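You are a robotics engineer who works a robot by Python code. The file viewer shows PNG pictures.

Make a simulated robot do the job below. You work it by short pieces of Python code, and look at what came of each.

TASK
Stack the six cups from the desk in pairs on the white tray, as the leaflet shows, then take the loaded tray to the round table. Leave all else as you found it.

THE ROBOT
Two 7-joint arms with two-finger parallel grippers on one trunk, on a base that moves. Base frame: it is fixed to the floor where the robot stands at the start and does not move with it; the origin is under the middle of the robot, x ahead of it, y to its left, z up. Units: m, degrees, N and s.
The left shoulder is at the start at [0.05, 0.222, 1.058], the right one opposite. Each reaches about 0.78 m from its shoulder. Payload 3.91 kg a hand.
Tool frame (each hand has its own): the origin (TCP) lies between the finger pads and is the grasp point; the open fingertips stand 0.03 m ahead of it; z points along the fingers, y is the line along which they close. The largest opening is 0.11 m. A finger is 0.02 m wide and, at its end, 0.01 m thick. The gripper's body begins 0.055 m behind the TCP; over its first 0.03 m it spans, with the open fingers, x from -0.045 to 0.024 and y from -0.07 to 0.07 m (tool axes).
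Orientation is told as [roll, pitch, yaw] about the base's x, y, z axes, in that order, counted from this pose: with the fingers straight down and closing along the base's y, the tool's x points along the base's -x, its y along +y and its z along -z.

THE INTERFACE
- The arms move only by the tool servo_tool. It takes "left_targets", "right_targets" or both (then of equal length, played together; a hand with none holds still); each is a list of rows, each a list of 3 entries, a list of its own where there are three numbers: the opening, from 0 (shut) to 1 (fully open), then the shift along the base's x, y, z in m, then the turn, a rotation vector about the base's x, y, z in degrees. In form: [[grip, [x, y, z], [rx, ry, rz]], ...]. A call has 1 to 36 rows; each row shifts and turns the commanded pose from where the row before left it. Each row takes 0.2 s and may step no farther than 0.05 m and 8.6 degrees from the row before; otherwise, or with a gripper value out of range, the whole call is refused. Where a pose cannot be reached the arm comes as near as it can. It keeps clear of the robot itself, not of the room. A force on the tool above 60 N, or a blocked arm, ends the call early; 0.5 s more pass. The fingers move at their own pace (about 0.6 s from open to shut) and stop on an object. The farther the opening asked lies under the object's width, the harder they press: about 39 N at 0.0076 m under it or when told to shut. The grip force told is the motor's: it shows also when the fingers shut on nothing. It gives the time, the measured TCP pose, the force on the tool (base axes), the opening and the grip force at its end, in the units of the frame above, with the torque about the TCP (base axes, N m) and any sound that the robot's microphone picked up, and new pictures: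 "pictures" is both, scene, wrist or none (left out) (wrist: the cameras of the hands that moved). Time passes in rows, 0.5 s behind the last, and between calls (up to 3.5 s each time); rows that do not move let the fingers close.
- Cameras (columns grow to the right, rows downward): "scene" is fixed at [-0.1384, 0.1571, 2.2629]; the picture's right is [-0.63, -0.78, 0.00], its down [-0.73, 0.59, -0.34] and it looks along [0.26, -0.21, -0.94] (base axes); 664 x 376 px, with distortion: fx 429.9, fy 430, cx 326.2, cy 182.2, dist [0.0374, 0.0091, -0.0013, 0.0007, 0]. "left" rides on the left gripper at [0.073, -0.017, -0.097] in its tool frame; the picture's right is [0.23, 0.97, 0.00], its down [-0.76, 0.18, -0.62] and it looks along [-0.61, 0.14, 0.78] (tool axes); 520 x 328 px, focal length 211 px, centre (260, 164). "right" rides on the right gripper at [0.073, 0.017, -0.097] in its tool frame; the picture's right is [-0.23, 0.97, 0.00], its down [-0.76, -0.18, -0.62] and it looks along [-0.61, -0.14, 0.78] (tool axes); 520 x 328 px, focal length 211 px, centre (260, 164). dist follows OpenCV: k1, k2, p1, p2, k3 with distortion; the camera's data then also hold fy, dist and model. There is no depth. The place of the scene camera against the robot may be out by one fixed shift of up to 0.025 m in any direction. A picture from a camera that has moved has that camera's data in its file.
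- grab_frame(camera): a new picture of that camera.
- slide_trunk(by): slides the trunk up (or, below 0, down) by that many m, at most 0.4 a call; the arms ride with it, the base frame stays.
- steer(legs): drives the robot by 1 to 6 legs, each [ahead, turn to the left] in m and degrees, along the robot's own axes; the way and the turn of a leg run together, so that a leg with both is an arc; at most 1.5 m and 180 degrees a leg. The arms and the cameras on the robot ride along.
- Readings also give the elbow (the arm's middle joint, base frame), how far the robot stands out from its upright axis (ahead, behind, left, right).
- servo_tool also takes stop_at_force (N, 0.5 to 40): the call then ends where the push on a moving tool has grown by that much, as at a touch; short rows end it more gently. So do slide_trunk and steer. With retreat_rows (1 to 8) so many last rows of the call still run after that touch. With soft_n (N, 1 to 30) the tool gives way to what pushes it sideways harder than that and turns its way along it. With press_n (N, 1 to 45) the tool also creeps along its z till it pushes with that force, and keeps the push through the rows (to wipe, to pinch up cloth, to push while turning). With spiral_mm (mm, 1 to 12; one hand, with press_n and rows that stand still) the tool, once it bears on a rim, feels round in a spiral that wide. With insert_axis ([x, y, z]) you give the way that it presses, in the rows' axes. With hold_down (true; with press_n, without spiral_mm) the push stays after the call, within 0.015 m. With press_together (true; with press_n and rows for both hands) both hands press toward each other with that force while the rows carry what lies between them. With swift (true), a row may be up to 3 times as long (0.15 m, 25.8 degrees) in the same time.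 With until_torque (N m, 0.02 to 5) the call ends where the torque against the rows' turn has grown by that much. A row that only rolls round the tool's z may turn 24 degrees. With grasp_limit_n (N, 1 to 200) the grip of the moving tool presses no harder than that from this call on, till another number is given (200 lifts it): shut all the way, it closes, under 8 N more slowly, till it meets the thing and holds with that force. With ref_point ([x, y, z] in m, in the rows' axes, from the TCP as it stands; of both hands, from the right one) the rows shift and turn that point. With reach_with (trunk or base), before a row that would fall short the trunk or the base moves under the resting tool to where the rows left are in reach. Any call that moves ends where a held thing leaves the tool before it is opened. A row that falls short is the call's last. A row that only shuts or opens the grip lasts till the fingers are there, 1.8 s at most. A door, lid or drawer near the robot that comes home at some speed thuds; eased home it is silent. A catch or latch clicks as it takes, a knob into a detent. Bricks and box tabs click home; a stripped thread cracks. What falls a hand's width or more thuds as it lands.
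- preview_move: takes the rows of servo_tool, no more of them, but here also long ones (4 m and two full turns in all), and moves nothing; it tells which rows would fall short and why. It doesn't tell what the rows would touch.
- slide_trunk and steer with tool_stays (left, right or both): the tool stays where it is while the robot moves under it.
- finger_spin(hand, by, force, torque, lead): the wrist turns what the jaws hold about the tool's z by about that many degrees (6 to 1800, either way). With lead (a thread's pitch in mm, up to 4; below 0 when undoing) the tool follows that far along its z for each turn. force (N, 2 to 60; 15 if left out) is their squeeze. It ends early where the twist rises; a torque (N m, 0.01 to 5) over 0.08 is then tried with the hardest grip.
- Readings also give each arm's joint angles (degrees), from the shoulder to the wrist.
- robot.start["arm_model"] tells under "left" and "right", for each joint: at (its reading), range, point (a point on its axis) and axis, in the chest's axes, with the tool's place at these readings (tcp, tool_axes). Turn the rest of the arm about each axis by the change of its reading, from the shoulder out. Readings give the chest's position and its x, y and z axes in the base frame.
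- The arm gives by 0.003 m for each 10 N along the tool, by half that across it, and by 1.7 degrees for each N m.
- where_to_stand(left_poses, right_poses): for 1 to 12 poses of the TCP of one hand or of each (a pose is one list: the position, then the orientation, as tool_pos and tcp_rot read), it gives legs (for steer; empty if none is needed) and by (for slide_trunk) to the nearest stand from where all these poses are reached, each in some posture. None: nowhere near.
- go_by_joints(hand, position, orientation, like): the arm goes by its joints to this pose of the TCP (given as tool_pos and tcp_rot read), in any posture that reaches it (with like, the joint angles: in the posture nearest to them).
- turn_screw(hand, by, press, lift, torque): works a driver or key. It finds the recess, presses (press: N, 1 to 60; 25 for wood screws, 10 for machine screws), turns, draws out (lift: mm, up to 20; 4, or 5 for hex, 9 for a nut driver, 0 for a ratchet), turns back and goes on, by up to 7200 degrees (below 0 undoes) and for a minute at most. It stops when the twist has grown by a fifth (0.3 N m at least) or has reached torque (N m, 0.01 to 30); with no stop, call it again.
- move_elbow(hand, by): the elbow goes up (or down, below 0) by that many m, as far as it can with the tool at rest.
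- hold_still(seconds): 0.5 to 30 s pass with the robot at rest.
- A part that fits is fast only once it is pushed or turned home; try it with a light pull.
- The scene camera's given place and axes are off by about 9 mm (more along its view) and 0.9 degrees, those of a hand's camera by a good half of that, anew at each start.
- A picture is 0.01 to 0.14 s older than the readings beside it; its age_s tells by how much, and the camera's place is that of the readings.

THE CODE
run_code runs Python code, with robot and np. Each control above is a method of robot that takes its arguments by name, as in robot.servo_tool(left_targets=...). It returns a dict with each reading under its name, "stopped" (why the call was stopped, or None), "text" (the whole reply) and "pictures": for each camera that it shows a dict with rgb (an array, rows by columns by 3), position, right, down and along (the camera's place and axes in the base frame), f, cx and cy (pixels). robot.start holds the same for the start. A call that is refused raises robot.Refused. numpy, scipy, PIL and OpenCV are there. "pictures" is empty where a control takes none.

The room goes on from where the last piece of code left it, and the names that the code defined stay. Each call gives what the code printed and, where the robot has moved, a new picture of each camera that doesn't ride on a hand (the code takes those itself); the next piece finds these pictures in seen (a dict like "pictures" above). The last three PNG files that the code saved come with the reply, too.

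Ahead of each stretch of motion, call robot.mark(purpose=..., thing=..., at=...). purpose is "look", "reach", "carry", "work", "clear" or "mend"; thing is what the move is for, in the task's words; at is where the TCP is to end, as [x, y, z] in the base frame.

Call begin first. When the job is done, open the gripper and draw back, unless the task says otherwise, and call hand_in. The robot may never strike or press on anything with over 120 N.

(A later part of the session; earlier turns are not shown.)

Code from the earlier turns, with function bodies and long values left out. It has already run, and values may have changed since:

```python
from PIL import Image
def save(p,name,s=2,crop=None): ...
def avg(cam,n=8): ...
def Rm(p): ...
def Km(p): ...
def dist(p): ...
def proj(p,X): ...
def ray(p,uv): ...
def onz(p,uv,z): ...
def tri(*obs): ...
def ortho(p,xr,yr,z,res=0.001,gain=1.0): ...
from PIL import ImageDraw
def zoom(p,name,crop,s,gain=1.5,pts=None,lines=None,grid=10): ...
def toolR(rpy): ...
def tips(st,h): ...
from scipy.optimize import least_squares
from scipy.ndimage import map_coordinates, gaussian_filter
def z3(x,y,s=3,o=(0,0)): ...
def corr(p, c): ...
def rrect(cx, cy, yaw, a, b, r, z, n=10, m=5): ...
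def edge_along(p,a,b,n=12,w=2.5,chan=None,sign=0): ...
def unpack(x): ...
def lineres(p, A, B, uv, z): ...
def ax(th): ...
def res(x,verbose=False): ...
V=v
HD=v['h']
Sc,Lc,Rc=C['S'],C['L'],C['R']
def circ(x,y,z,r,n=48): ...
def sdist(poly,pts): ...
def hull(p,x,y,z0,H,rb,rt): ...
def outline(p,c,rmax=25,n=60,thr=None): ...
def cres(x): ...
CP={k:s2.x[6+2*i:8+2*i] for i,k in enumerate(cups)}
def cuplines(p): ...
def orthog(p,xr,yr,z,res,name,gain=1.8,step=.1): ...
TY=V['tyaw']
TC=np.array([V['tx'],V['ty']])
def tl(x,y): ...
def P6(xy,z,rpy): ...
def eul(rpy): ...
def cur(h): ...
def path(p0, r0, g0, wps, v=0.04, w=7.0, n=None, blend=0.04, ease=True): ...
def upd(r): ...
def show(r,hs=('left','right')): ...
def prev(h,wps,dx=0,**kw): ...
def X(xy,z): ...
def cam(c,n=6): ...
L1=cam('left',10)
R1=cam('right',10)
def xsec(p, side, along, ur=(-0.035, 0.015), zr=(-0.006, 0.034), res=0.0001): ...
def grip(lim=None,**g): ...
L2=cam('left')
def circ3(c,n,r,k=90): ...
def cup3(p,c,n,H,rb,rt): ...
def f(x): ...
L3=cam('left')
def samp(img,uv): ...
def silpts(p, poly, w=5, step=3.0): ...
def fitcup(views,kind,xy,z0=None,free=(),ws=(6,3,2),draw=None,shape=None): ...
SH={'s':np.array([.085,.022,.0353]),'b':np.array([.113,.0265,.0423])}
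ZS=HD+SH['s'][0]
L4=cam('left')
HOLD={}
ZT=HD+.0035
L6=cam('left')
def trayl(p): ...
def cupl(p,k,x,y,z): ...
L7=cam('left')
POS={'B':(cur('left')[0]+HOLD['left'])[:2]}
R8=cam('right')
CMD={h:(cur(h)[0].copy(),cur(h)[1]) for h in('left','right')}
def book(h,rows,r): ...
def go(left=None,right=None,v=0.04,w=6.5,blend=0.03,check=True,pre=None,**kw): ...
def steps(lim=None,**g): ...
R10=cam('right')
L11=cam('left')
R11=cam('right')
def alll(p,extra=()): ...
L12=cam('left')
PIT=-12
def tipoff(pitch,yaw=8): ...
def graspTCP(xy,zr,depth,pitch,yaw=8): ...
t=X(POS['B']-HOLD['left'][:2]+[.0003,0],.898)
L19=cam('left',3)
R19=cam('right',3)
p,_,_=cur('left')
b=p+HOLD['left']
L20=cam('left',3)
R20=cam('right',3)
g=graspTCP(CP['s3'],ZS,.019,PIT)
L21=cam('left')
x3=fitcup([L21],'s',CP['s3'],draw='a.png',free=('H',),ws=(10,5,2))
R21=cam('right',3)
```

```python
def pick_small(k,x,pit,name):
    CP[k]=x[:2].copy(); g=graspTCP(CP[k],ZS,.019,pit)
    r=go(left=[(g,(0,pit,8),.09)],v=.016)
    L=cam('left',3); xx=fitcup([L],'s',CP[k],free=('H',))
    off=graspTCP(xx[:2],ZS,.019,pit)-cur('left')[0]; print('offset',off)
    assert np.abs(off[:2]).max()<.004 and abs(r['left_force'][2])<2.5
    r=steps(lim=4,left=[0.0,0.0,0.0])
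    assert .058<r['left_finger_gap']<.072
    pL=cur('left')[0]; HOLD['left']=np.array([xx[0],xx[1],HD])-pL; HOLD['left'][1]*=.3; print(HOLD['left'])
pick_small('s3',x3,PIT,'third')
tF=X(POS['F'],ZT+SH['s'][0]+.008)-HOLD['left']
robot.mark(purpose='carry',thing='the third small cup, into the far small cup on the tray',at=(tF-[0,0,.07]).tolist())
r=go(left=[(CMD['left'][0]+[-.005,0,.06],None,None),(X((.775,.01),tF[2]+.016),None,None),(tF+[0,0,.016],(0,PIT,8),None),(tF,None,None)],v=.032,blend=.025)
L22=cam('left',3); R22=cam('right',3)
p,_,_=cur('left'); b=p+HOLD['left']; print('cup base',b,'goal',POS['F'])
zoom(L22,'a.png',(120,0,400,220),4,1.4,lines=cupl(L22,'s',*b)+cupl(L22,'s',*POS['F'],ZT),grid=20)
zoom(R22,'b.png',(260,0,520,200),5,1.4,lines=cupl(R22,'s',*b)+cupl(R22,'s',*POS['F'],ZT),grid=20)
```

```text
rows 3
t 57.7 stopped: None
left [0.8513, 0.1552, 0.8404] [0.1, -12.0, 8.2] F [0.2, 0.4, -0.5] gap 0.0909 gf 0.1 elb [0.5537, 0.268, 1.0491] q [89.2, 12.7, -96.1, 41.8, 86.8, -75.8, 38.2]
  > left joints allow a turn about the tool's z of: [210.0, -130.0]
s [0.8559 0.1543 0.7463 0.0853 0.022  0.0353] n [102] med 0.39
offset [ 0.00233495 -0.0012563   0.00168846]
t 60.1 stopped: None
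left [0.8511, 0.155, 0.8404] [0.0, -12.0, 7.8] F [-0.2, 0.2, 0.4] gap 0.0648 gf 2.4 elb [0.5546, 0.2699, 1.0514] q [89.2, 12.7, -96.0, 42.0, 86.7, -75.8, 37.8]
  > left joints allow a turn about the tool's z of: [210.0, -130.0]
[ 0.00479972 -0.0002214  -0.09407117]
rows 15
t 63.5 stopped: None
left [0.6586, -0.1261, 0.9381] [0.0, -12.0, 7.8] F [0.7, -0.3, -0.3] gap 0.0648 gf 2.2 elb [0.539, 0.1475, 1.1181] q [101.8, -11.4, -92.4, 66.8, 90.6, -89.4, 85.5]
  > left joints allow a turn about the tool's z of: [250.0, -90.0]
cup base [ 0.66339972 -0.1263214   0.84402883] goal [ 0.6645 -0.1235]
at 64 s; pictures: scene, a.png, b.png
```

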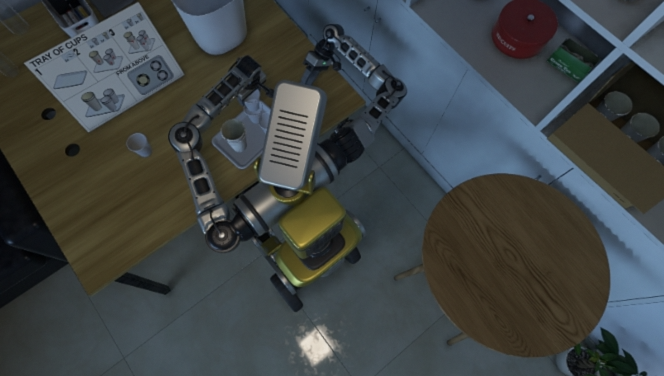

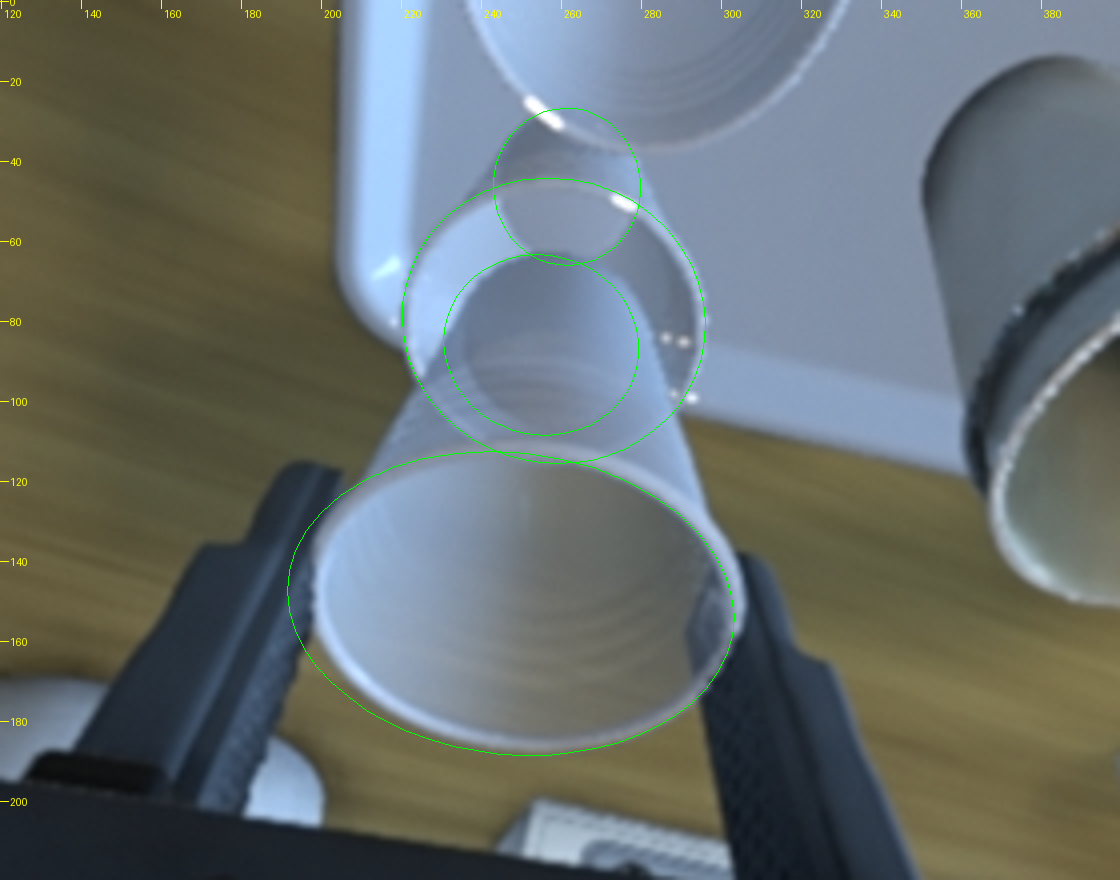

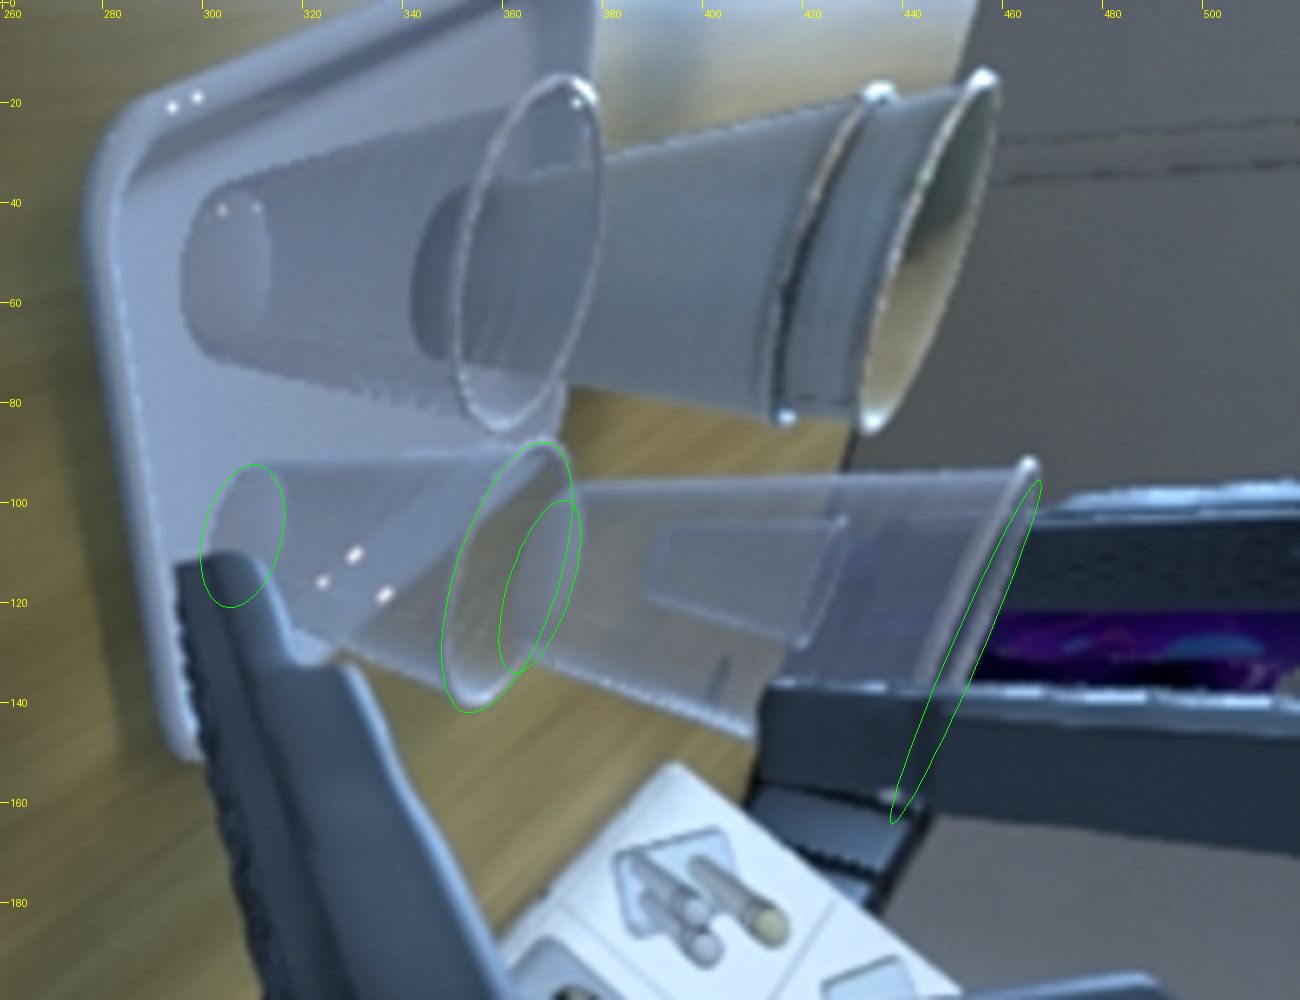

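```python
c=CMD['left'][0]; d=np.array([.003,.0008,.869-cur('left')[0][2]])
r=go(left=[(c+[d[0],d[1],-.02],None,None),(c+d,None,None)],v=.016,blend=.01)
R23=cam('right',3); zoom(R23,'a.png',(260,0,480,180),5,1.4,grid=20)
assert abs(r['left_force'][2])<3
robot.mark(purpose='clear',thing='the far pair of small cups',at=cur('left')[0].tolist())
r=steps(left=[.074,.088])
L23=cam('left',3); R23=cam('right',3)
zoom(L23,'b.png',(120,0,400,220),4,1.4,lines=cupl(L23,'s',*POS['F'],ZT),grid=20)
zoom(R23,'c.png',(260,0,480,180),5,1.4,lines=cupl(R23,'s',*POS['F'],ZT+.018)[1:],grid=20)
```

```text
rows 7
t 65.3 stopped: None
left [0.662, -0.1237, 0.8693] [0.0, -12.0, 7.8] F [0.2, -0.1, 0.7] gap 0.0648 gf 2.8 elb [0.5431, 0.1482, 1.0853] q [96.0, -11.2, -98.2, 68.1, 86.9, -82.9, 87.2]
  > left joints allow a turn about the tool's z of: [260.0, -80.0]
t 66.3 stopped: None
left [0.6622, -0.1223, 0.8707] [0.0, -12.0, 7.8] F [-0.3, 0.6, 0.1] gap 0.0881 gf 0.0 elb [0.5431, 0.1482, 1.0853] q [96.0, -11.2, -98.1, 68.1, 87.0, -82.9, 87.2]
  > left joints allow a turn about the tool's z of: [260.0, -80.0]
at 66 s; pictures: scene, a.png, b.png, c.png
```

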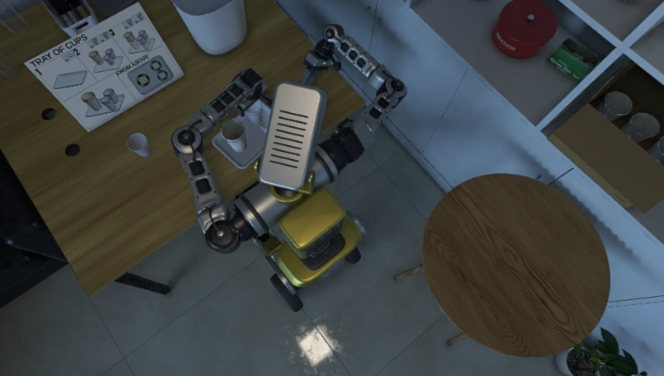

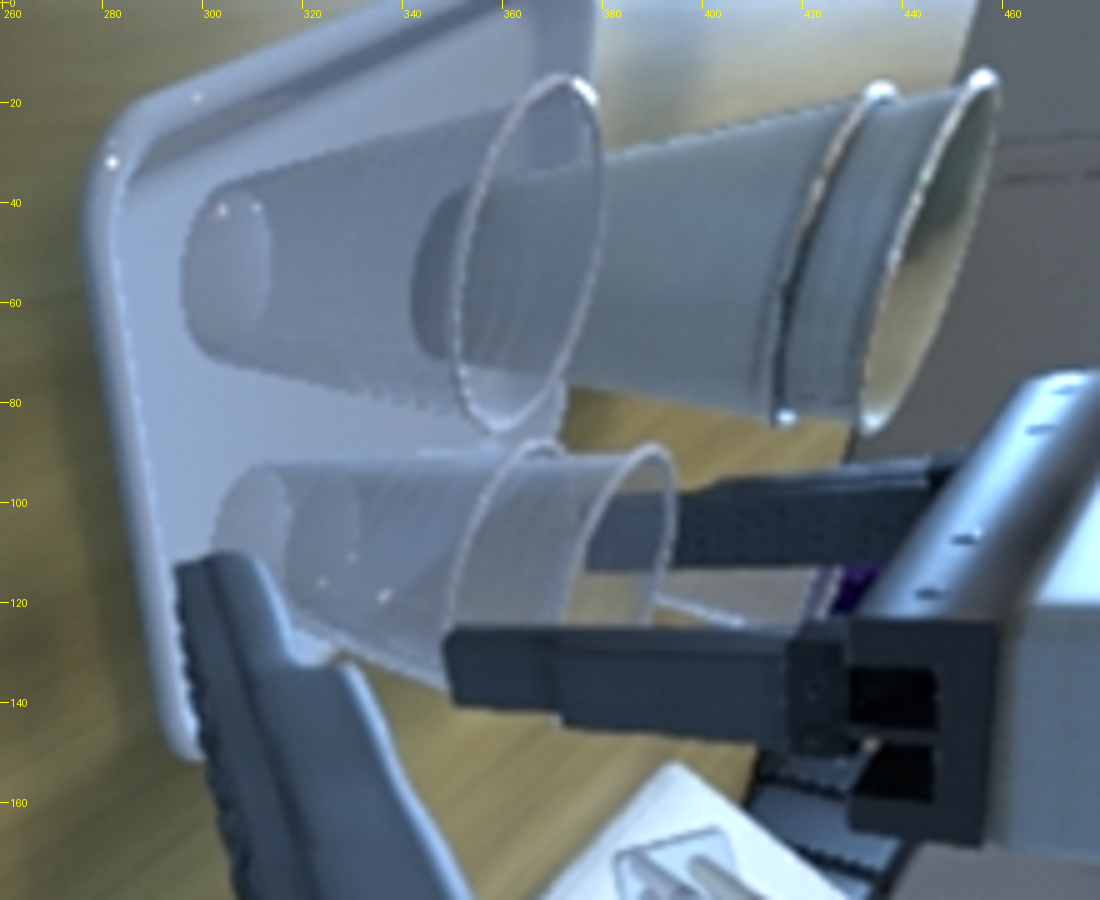

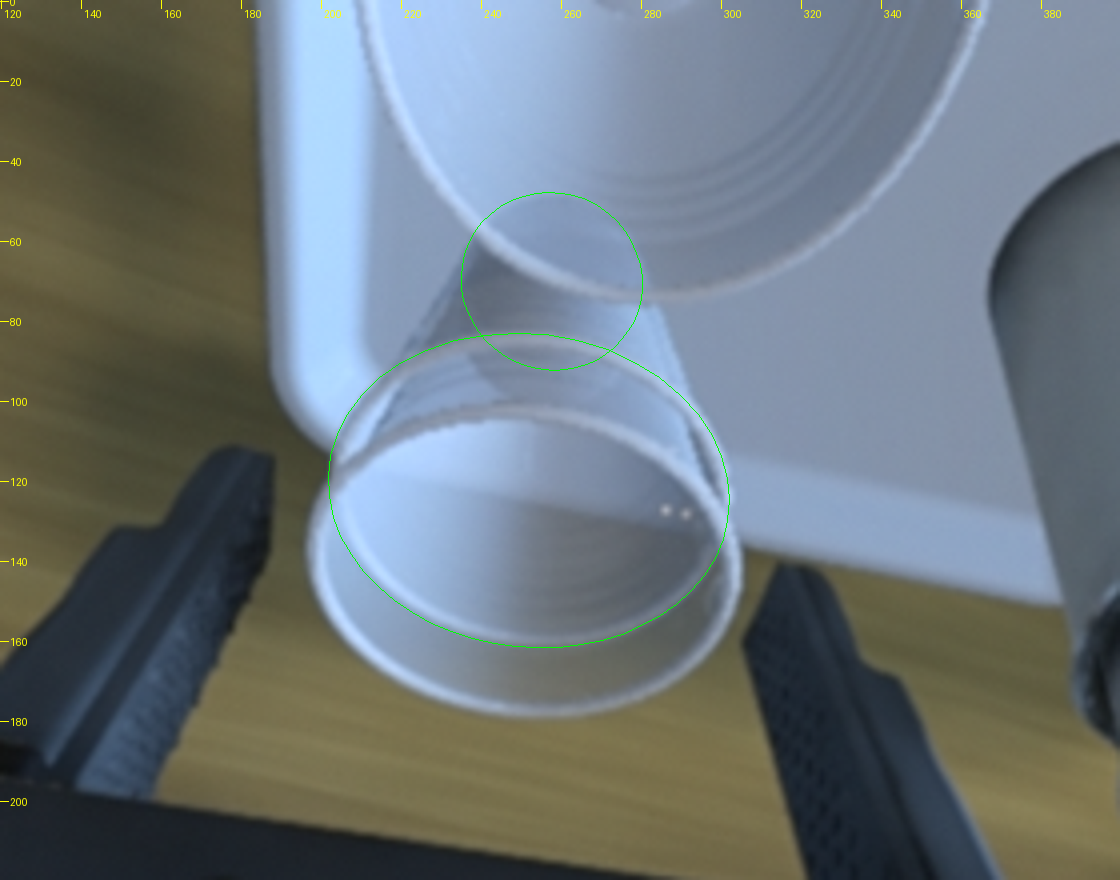

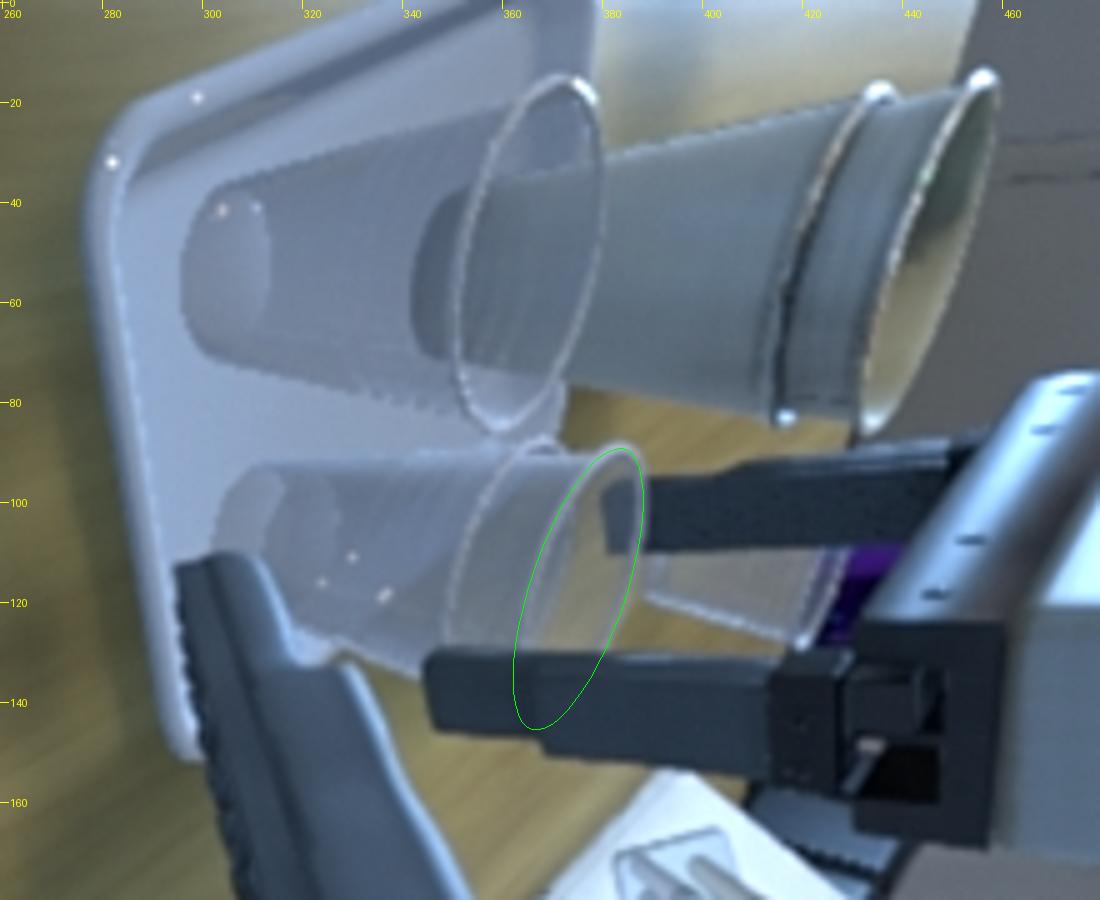

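```python
P2=-4
g=graspTCP(CP['s2'],ZS,.019,P2)
robot.mark(purpose='reach',thing='the last small cup',at=g.tolist())
r=go(left=[(CMD['left'][0]+[0,0,.085],None,.088),(X((.76,.13),.945),(0,-7,8),.094),(g+[0,0,.045],(0,P2,8),.094)],v=.042,blend=.025)
L24=cam('left'); x2=fitcup([L24],'s',CP['s2'],draw='a.png',free=('H',),ws=(10,5,2))
```

```text
rows 15
t 69.9 stopped: None
left [0.8078, 0.2831, 0.8859] [0.1, -4.1, 7.8] F [-0.4, 0.4, 0.2] gap 0.0937 gf 0.0 elb [0.5179, 0.363, 1.0728] q [95.1, 32.1, -96.1, 53.8, 93.4, -86.4, 29.1]
  > left joints allow a turn about the tool's z of: [200.0, -140.0]
s [0.809  0.2791 0.7463 0.0855 0.022  0.0353] n [95] med 0.19
at 70 s; pictures: scene, a.png
```

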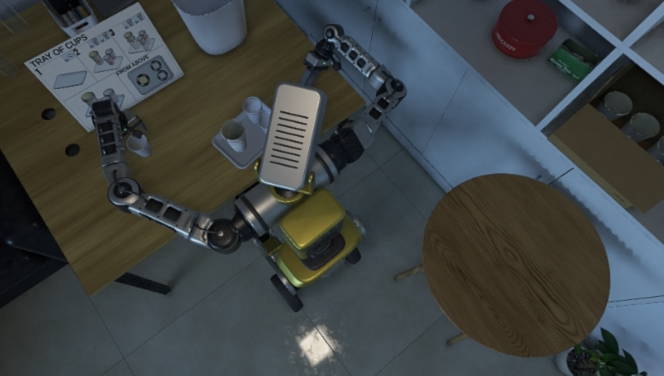

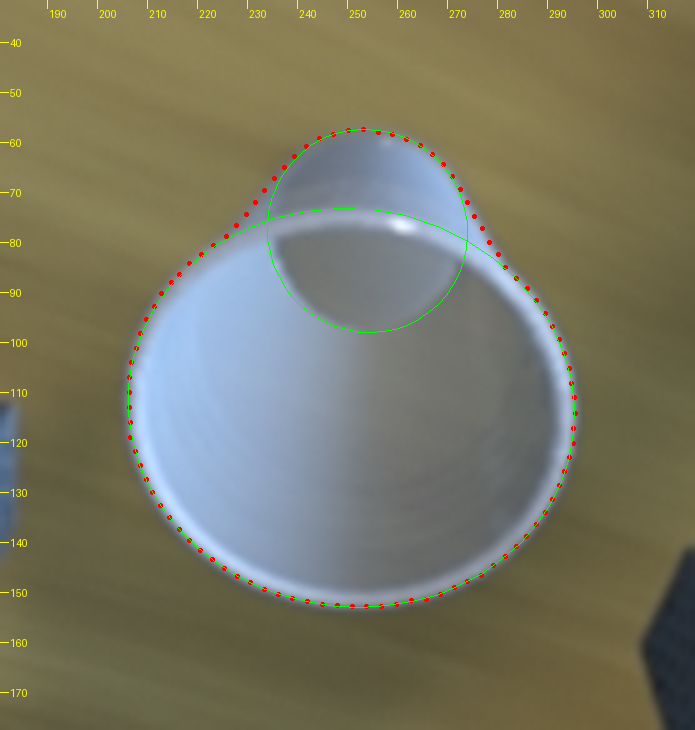

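```python
pick_small('s2',x2,P2,'last')
HOLD['left'][0]-=.0015
tN=X(POS['N'],ZT+SH['s'][0]+.008)-HOLD['left']
robot.mark(purpose='carry',thing='the last small cup, into the near small cup on the tray',at=(tN-[0,0,.07]).tolist())
r=go(left=[(CMD['left'][0]+[-.003,0,.07],None,None),(X((.71,.12),1.005),None,None),(X(tN,1.005),(0,P2,8),None),(tN,None,None)],v=.036,blend=.03)
L25=cam('left',3); R25=cam('right',3)
p,_,_=cur('left'); b=p+HOLD['left']; print('cup base',b,'goal',POS['N'])
zoom(L25,'a.png',(120,0,400,220),4,1.4,lines=cupl(L25,'s',*b)+cupl(L25,'s',*POS['N'],ZT),grid=20)
zoom(R25,'b.png',(260,0,520,160),5,1.4,lines=cupl(R25,'s',*b)+cupl(R25,'s',*POS['N'],ZT),grid=20)
```

```text
rows 3
t 71.0 stopped: None
left [0.8094, 0.2789, 0.8419] [0.2, -4.0, 7.7] F [-0.5, -0.2, 0.4] gap 0.0895 gf 0.1 elb [0.5187, 0.3629, 1.0515] q [90.2, 31.3, -96.0, 52.9, 91.7, -82.1, 29.2]
  > left joints allow a turn about the tool's z of: [200.0, -140.0]
s [0.8083 0.2812 0.7463 0.0853 0.022  0.0353] n [110] med 0.2
offset [-0.00184917  0.00222996  0.00040204]
t 74.0 stopped: None
left [0.8094, 0.2789, 0.8421] [0.1, -3.9, 8.2] F [0.6, 0.0, 0.5] gap 0.0645 gf 3.2 elb [0.5187, 0.3629, 1.0515] q [90.2, 31.3, -95.9, 53.0, 91.6, -82.1, 29.6]
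  > left joints allow a turn about the tool's z of: [200.0, -140.0]
[-0.00108931  0.00070103 -0.09577117]
rows 20
t 78.4 stopped: None
left [0.5886, -0.1356, 0.9392] [0.1, -3.9, 8.2] F [-0.4, -0.1, -0.1] gap 0.0645 gf 3.1 elb [0.5357, 0.1484, 1.1329] q [105.0, -11.0, -92.6, 75.7, 101.7, -88.9, 94.1]
  > left joints allow a turn about the tool's z of: [260.0, -80.0]
cup base [ 0.58601069 -0.13489897  0.84342883] goal [ 0.5875 -0.1352]
at 78 s; pictures: scene, a.png, b.png
```

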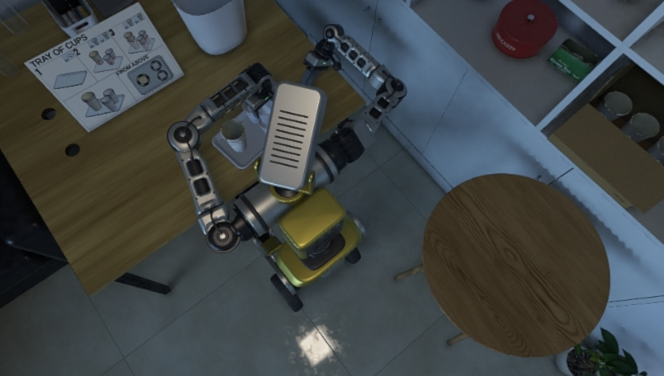

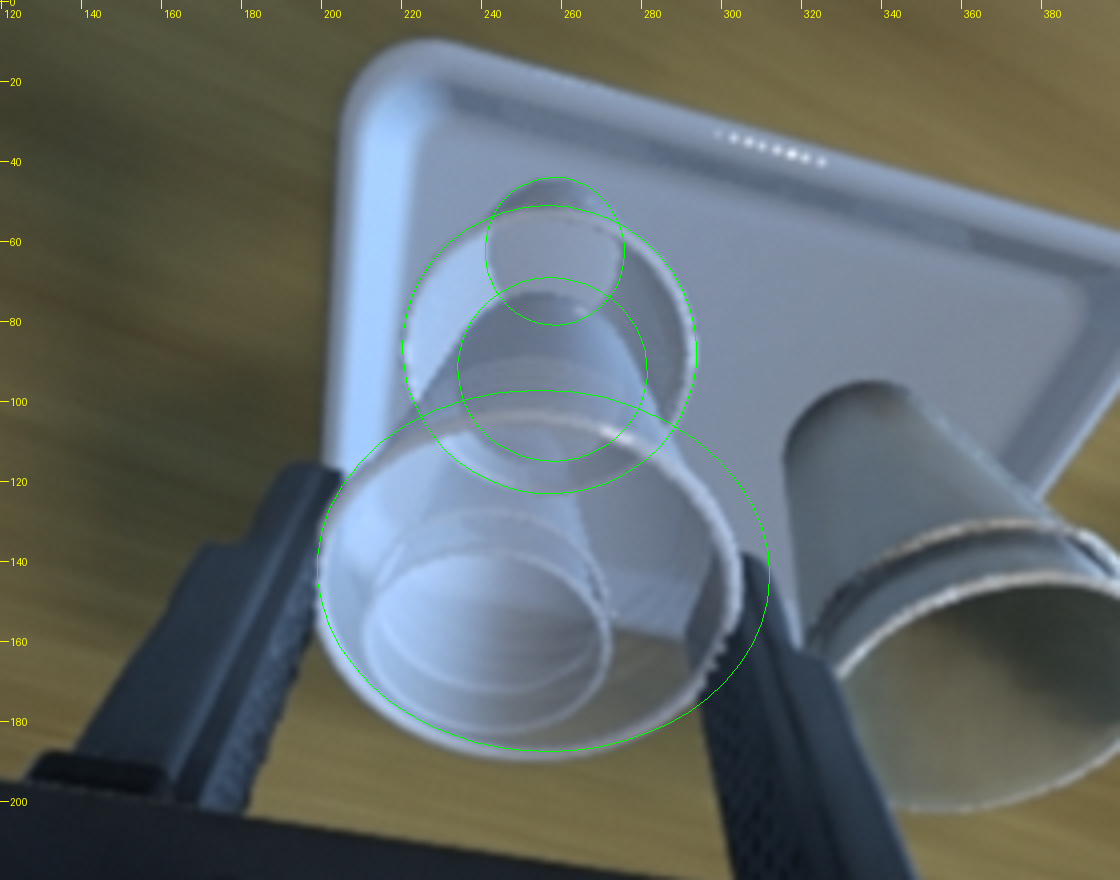

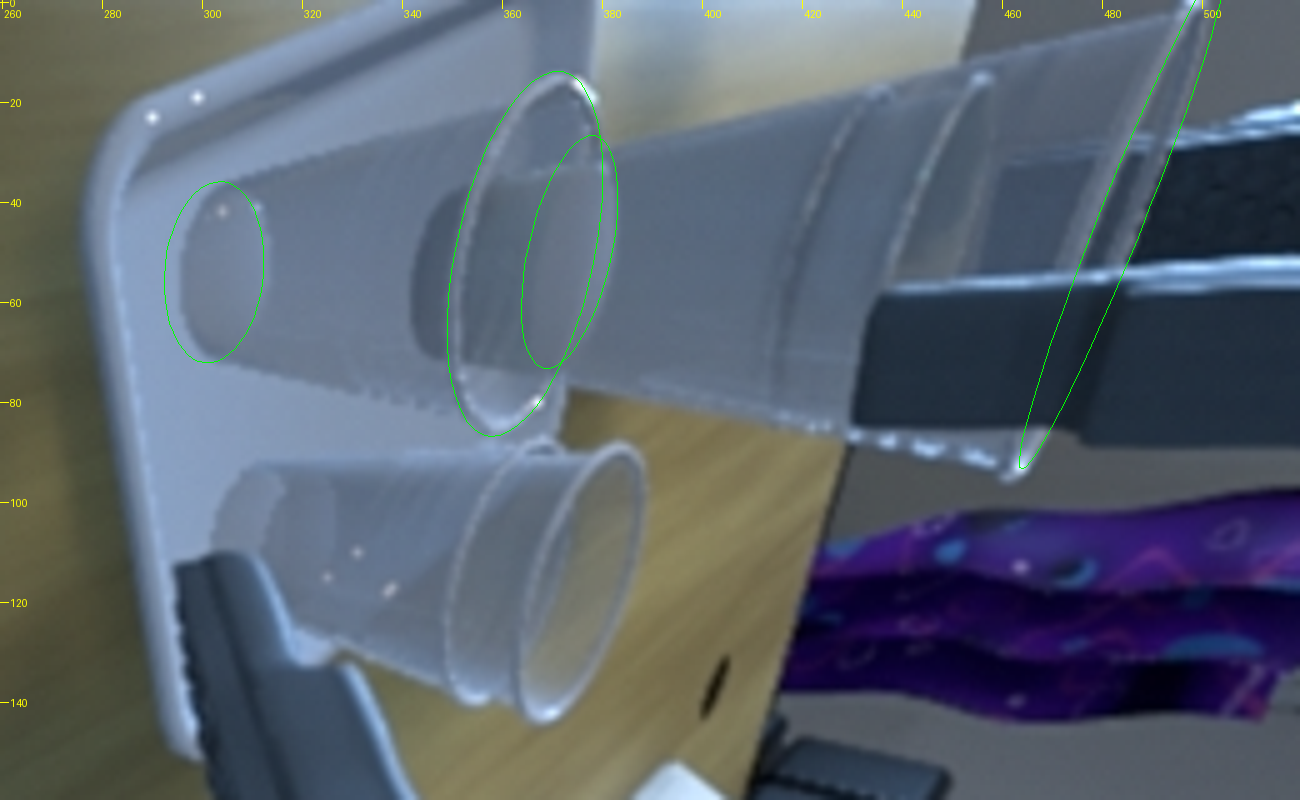

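```python
c=CMD['left'][0]; d=np.array([-.0015,.0013,.8685-cur('left')[0][2]])
r=go(left=[(c+[d[0],d[1],-.02],None,None),(c+d,None,None)],v=.016,blend=.01)
assert abs(r['left_force'][2])<3
robot.mark(purpose='clear',thing='the near pair of small cups',at=cur('left')[0].tolist())
r=steps(left=[.074,.088])
L26=cam('left',6); R26=cam('right',6)
zoom(L26,'b.png',(120,0,480,280),4,1.4,lines=cupl(L26,'s',*POS['N'],ZT)+trayl(L26),grid=20)
zoom(R26,'c.png',(260,0,480,180),5,1.4,lines=cupl(R26,'s',*POS['N'],ZT+.018)[1:],grid=20)
```

```text
rows 7
t 80.1 stopped: None
left [0.5879, -0.1326, 0.8689] [0.2, -3.9, 8.2] F [-0.4, -0.2, 0.4] gap 0.0645 gf 2.6 elb [0.5443, 0.1478, 1.0923] q [97.9, -10.9, -98.0, 78.3, 95.6, -82.9, 96.4]
  > left joints allow a turn about the tool's z of: [260.0, -80.0]
t 81.1 stopped: None
left [0.5879, -0.1326, 0.8689] [0.2, -3.9, 8.2] F [-0.5, 0.4, -0.1] gap 0.0877 gf 0.1 elb [0.5427, 0.1483, 1.0931] q [97.9, -10.9, -98.0, 78.3, 95.6, -82.9, 96.4]
  > left joints allow a turn about the tool's z of: [260.0, -80.0]
at 81 s; pictures: scene, b.png, c.png
```

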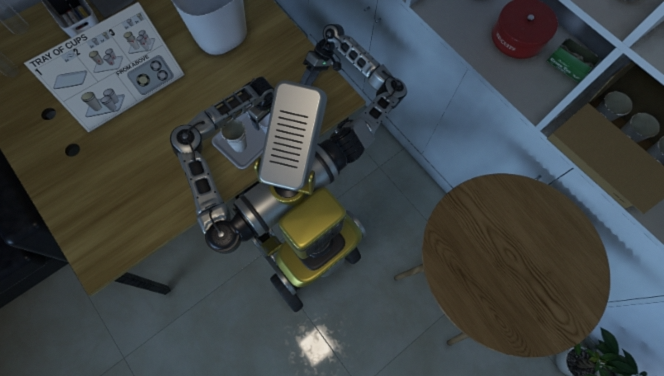

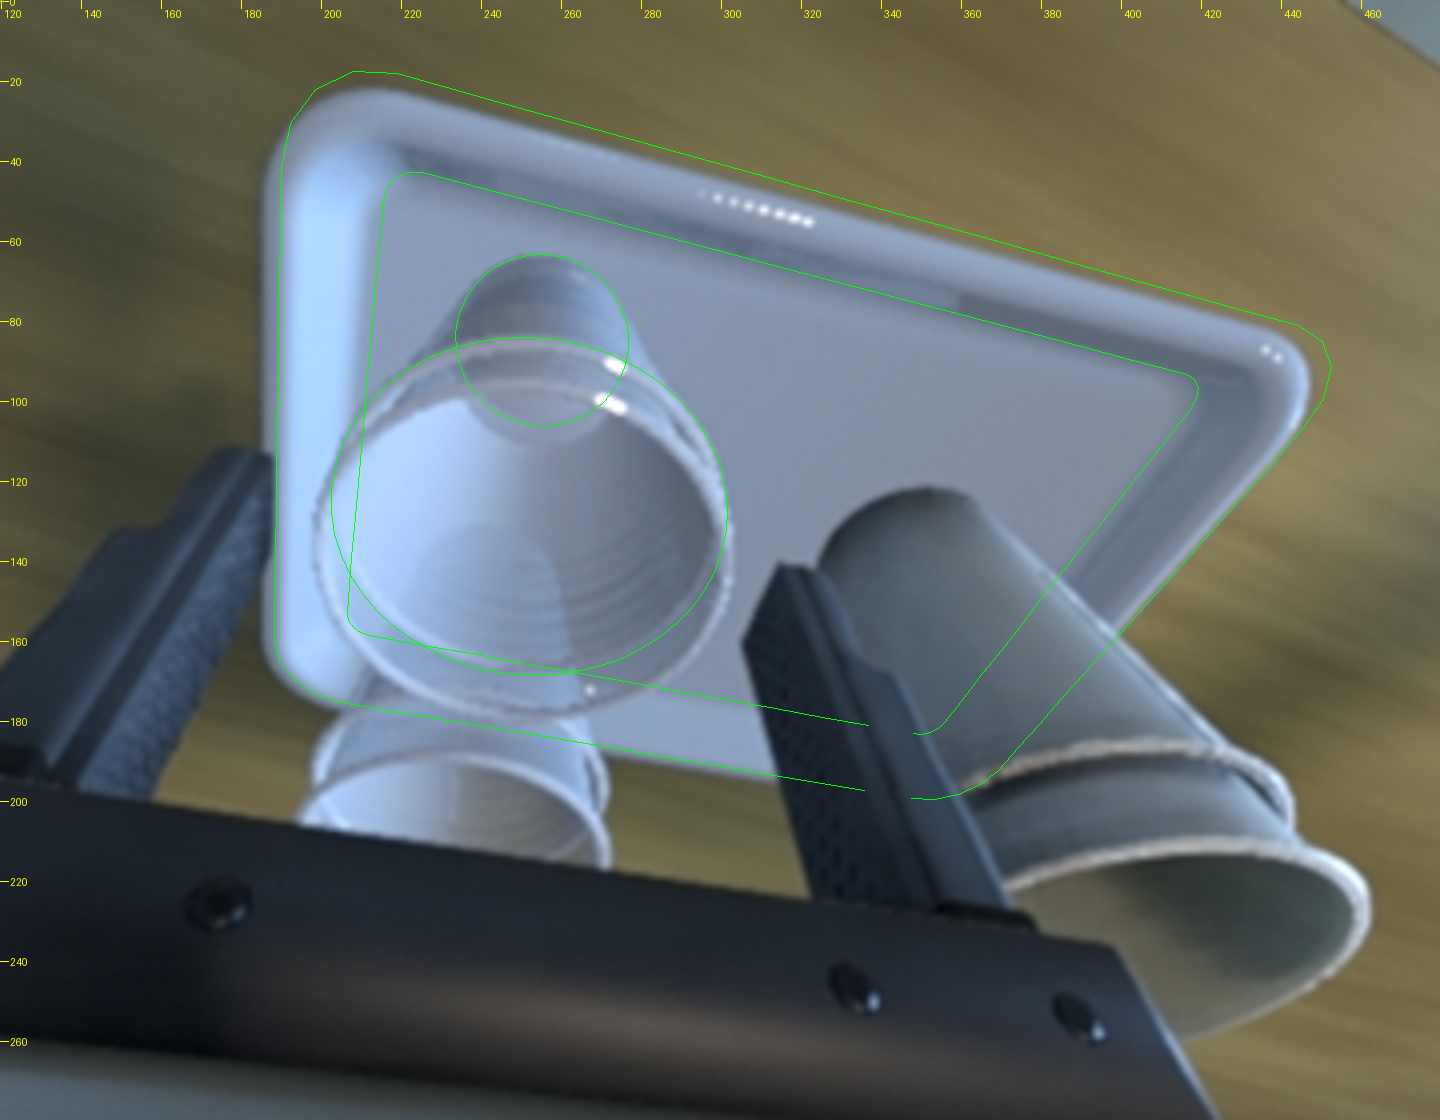

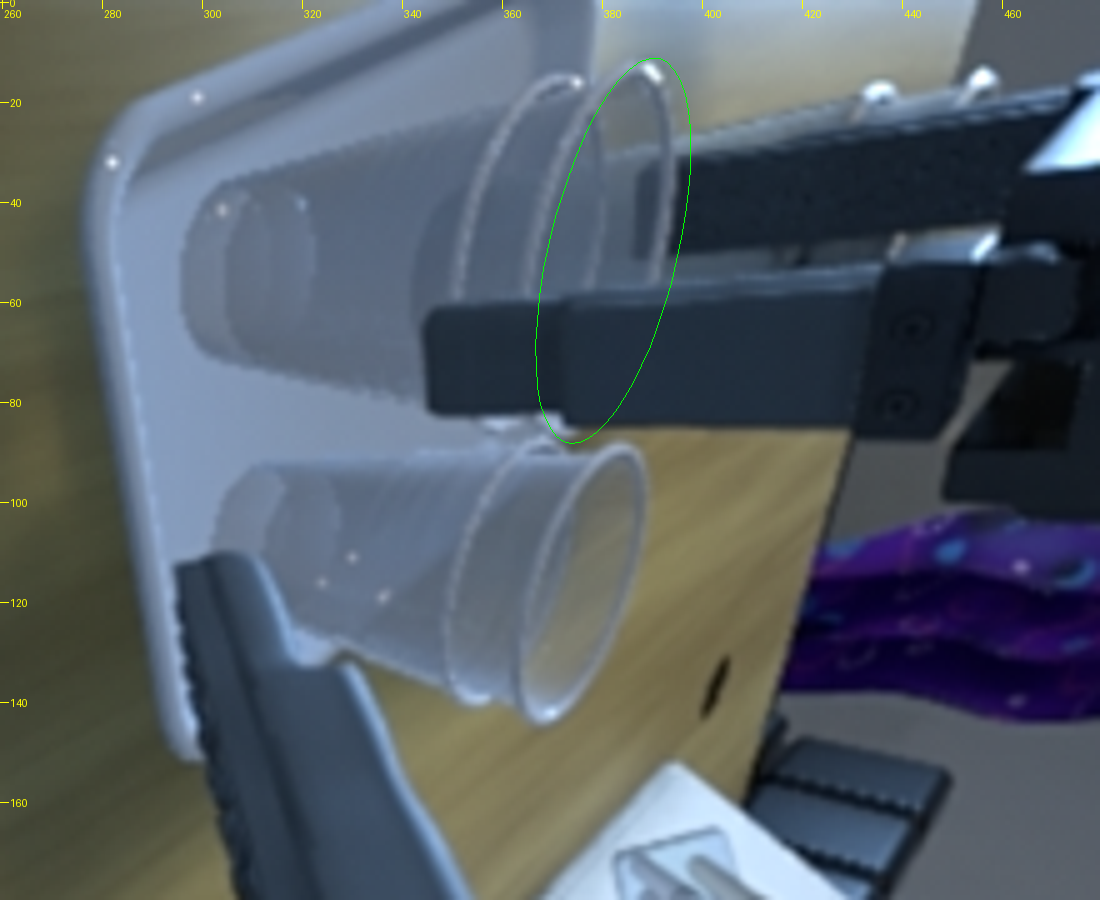

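```python
TV={'L1':L1,'R1':R1,'L2':L2,'L3':L3,'L4':L4,'L6':L6,'L7':L7,'R8':R8,'R10':R10,'L11':L11,'R11':R11,'L12':L12,'L19':L19,'L22':L22,'L23':L23,'L25':L25,'L26':L26,'R26':R26,'R0':Rc,'L0':Lc}
def side_line(t,i):
    cx,cy,yaw,a,b,z=t[:6]; ex,ey=ax(yaw); T=np.array([cx,cy,z])
    return [(T-b*ex,ey,-ex,a),(T-a*ey,ex,-ey,b),(T+b*ex,ey,ex,a),(T+a*ey,ex,ey,b)][i]
def side_pts(p,t,i,w=5):
    o,d,nrm,hl=side_line(t,i); out=[]; Hh,Ww=p['f32'].shape[:2]; ss=np.arange(-w-3,w+3.01,.2)
    for s in np.linspace(-hl+.03,hl-.03,25):
        P=o+s*d
        if (P-p['position'])@p['along']<.05: continue
        q,q2,q3=proj(p,[P,P+.001*d,P+.001*nrm])
        if not(8<q[0]<Ww-8 and 8<q[1]<Hh-8): continue
        tt=(q2-q)/np.linalg.norm(q2-q); n=np.array([tt[1],-tt[0]]); n*=np.sign(n@(q3-q))
        c=samp(p['f32'],q+np.outer(ss,n)); b=gaussian_filter(c[:,2],2.5); g=-np.gradient(b); k=np.argmax(g[15:-15])+15
        ci=c[k-10]; co=c[k+14]
        if co[0]>co[2]*1.15 and ci[2]>co[2]+45 and g[k]>2: out.append(q+ss[k]*n)
    return np.array(out).reshape(-1,2)
t0=np.array([TC[0]+.002,TC[1]-.001,TY,V['ta']-.001,V['tb']-.002,HD+.016])
EP={(n,i):side_pts(p,t0,i) for n,p in TV.items() for i in range(4)}
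EP={k:e for k,e in EP.items() if len(e)>=4}
def tres(t,detail=False):
    r=[]
    for (n,i),e in EP.items():
        p=TV[n]; o,d,nrm,hl=side_line(t,i); D=ray(p,e); m=np.cross(D,d); m/=np.linalg.norm(m,axis=1,keepdims=True); m*=np.sign(m@nrm)[:,None]
        rr=(m@(p['position']-o)-t[6])*1000; r.append(rr/np.sqrt(len(rr)))
        if detail: print(n,['near','right','far','left'][i],len(e),'elev',round(np.degrees(np.arctan2(-D[:,2].mean(),-(D@nrm).mean()))),'res mm',round(np.median(rr),1))
    return np.concatenate(r)
s=least_squares(tres,np.r_[t0,.001],x_scale=.01,loss='soft_l1',f_scale=.3); TF=s.x; print(np.round(TF,4),'z above desk',TF[5]-HD); _=tres(TF,True)
A=np.linspace(-.015,.015,15)
views=[('L26 near',L26,'near',A-.02),('L12 near',L12,'near',A),('R26 near',R26,'near',A*.5-.085),('L22 far',L22,'far',A*.5-.02),('R10 far',R10,'far',A*.5+.01),('L19 far',L19,'far',A*.5+.0),('L26 left',L26,'left',A-.035),('L7 left',L7,'left',A-.04),('L4 left',L4,'left',A+.03),('L26 right',L26,'right',A-.04),('R10 right',R10,'right',A),('R26 right',R26,'right',A-.03)]
W=Image.new('RGB',(1500,1600))
for i,(n,p,sd_,a) in enumerate(views):
    im=xsec(p,sd_,a); ImageDraw.Draw(im).text((5,5),n,fill='yellow'); W.paste(im,((i%3)*500,(i//3)*400))
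W.save('a.png')
```

```text
[ 0.6193 -0.066   0.1423  0.1301  0.0923  0.7628 -0.0015] z above desk 0.016446289381298662
L1 far 19 elev 121 res mm -1.5
L1 left 24 elev 68 res mm -0.1
R1 near 7 elev 91 res mm 0.2
R1 right 19 elev 110 res mm -0.7
R1 far 24 elev 117 res mm -1.2
R1 left 17 elev 111 res mm 0.2
L2 far 13 elev 122 res mm 0.3
L2 left 14 elev 68 res mm -0.1
L3 far 18 elev 117 res mm -0.4
L3 left 14 elev 71 res mm 0.0
L4 far 6 elev 115 res mm -0.2
L4 left 6 elev 58 res mm 0.3
L6 right 20 elev 129 res mm 0.0
L6 far 7 elev 128 res mm -0.1
L6 left 17 elev 109 res mm 0.1
L7 right 19 elev 129 res mm -0.2
L7 far 4 elev 129 res mm -0.2
L7 left 16 elev 112 res mm -0.8
R8 right 19 elev 115 res mm 0.5
R8 far 10 elev 124 res mm 2.1
R10 right 20 elev 116 res mm 0.5
R10 far 8 elev 126 res mm 0.9
L11 near 25 elev 81 res mm -0.6
L11 right 12 elev 105 res mm 0.2
L11 far 5 elev 138 res mm 0.1
L11 left 12 elev 137 res mm -0.2
R11 right 20 elev 44 res mm -0.7
L12 near 25 elev 81 res mm -0.5
L12 right 11 elev 106 res mm 1.0
L12 far 9 elev 140 res mm 0.1
L12 left 12 elev 139 res mm 0.1
L19 far 4 elev 132 res mm 0.3
L19 left 20 elev 111 res mm 0.2
L22 right 11 elev 101 res mm -0.5
L22 far 13 elev 122 res mm 1.3
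L22 left 5 elev 129 res mm 2.2
L23 right 13 elev 106 res mm -0.7
L23 far 9 elev 129 res mm 0.7
L25 near 25 elev 83 res mm -0.6
L25 right 21 elev 101 res mm 1.3
L25 left 13 elev 127 res mm 0.1
L26 near 25 elev 80 res mm -0.6
L26 right 13 elev 105 res mm 1.4
L26 far 7 elev 137 res mm 0.2
L26 left 12 elev 136 res mm -0.5
R26 right 18 elev 44 res mm -0.7
R0 near 25 elev 60 res mm 2.2
R0 right 25 elev 114 res mm -2.0
R0 far 25 elev 138 res mm -1.5
R0 left 13 elev 106 res mm -0.5
L0 near 19 elev 56 res mm 2.1
L0 right 23 elev 143 res mm 0.1
L0 left 24 elev 63 res mm -0.0
at 81 s; pictures: a.png
```

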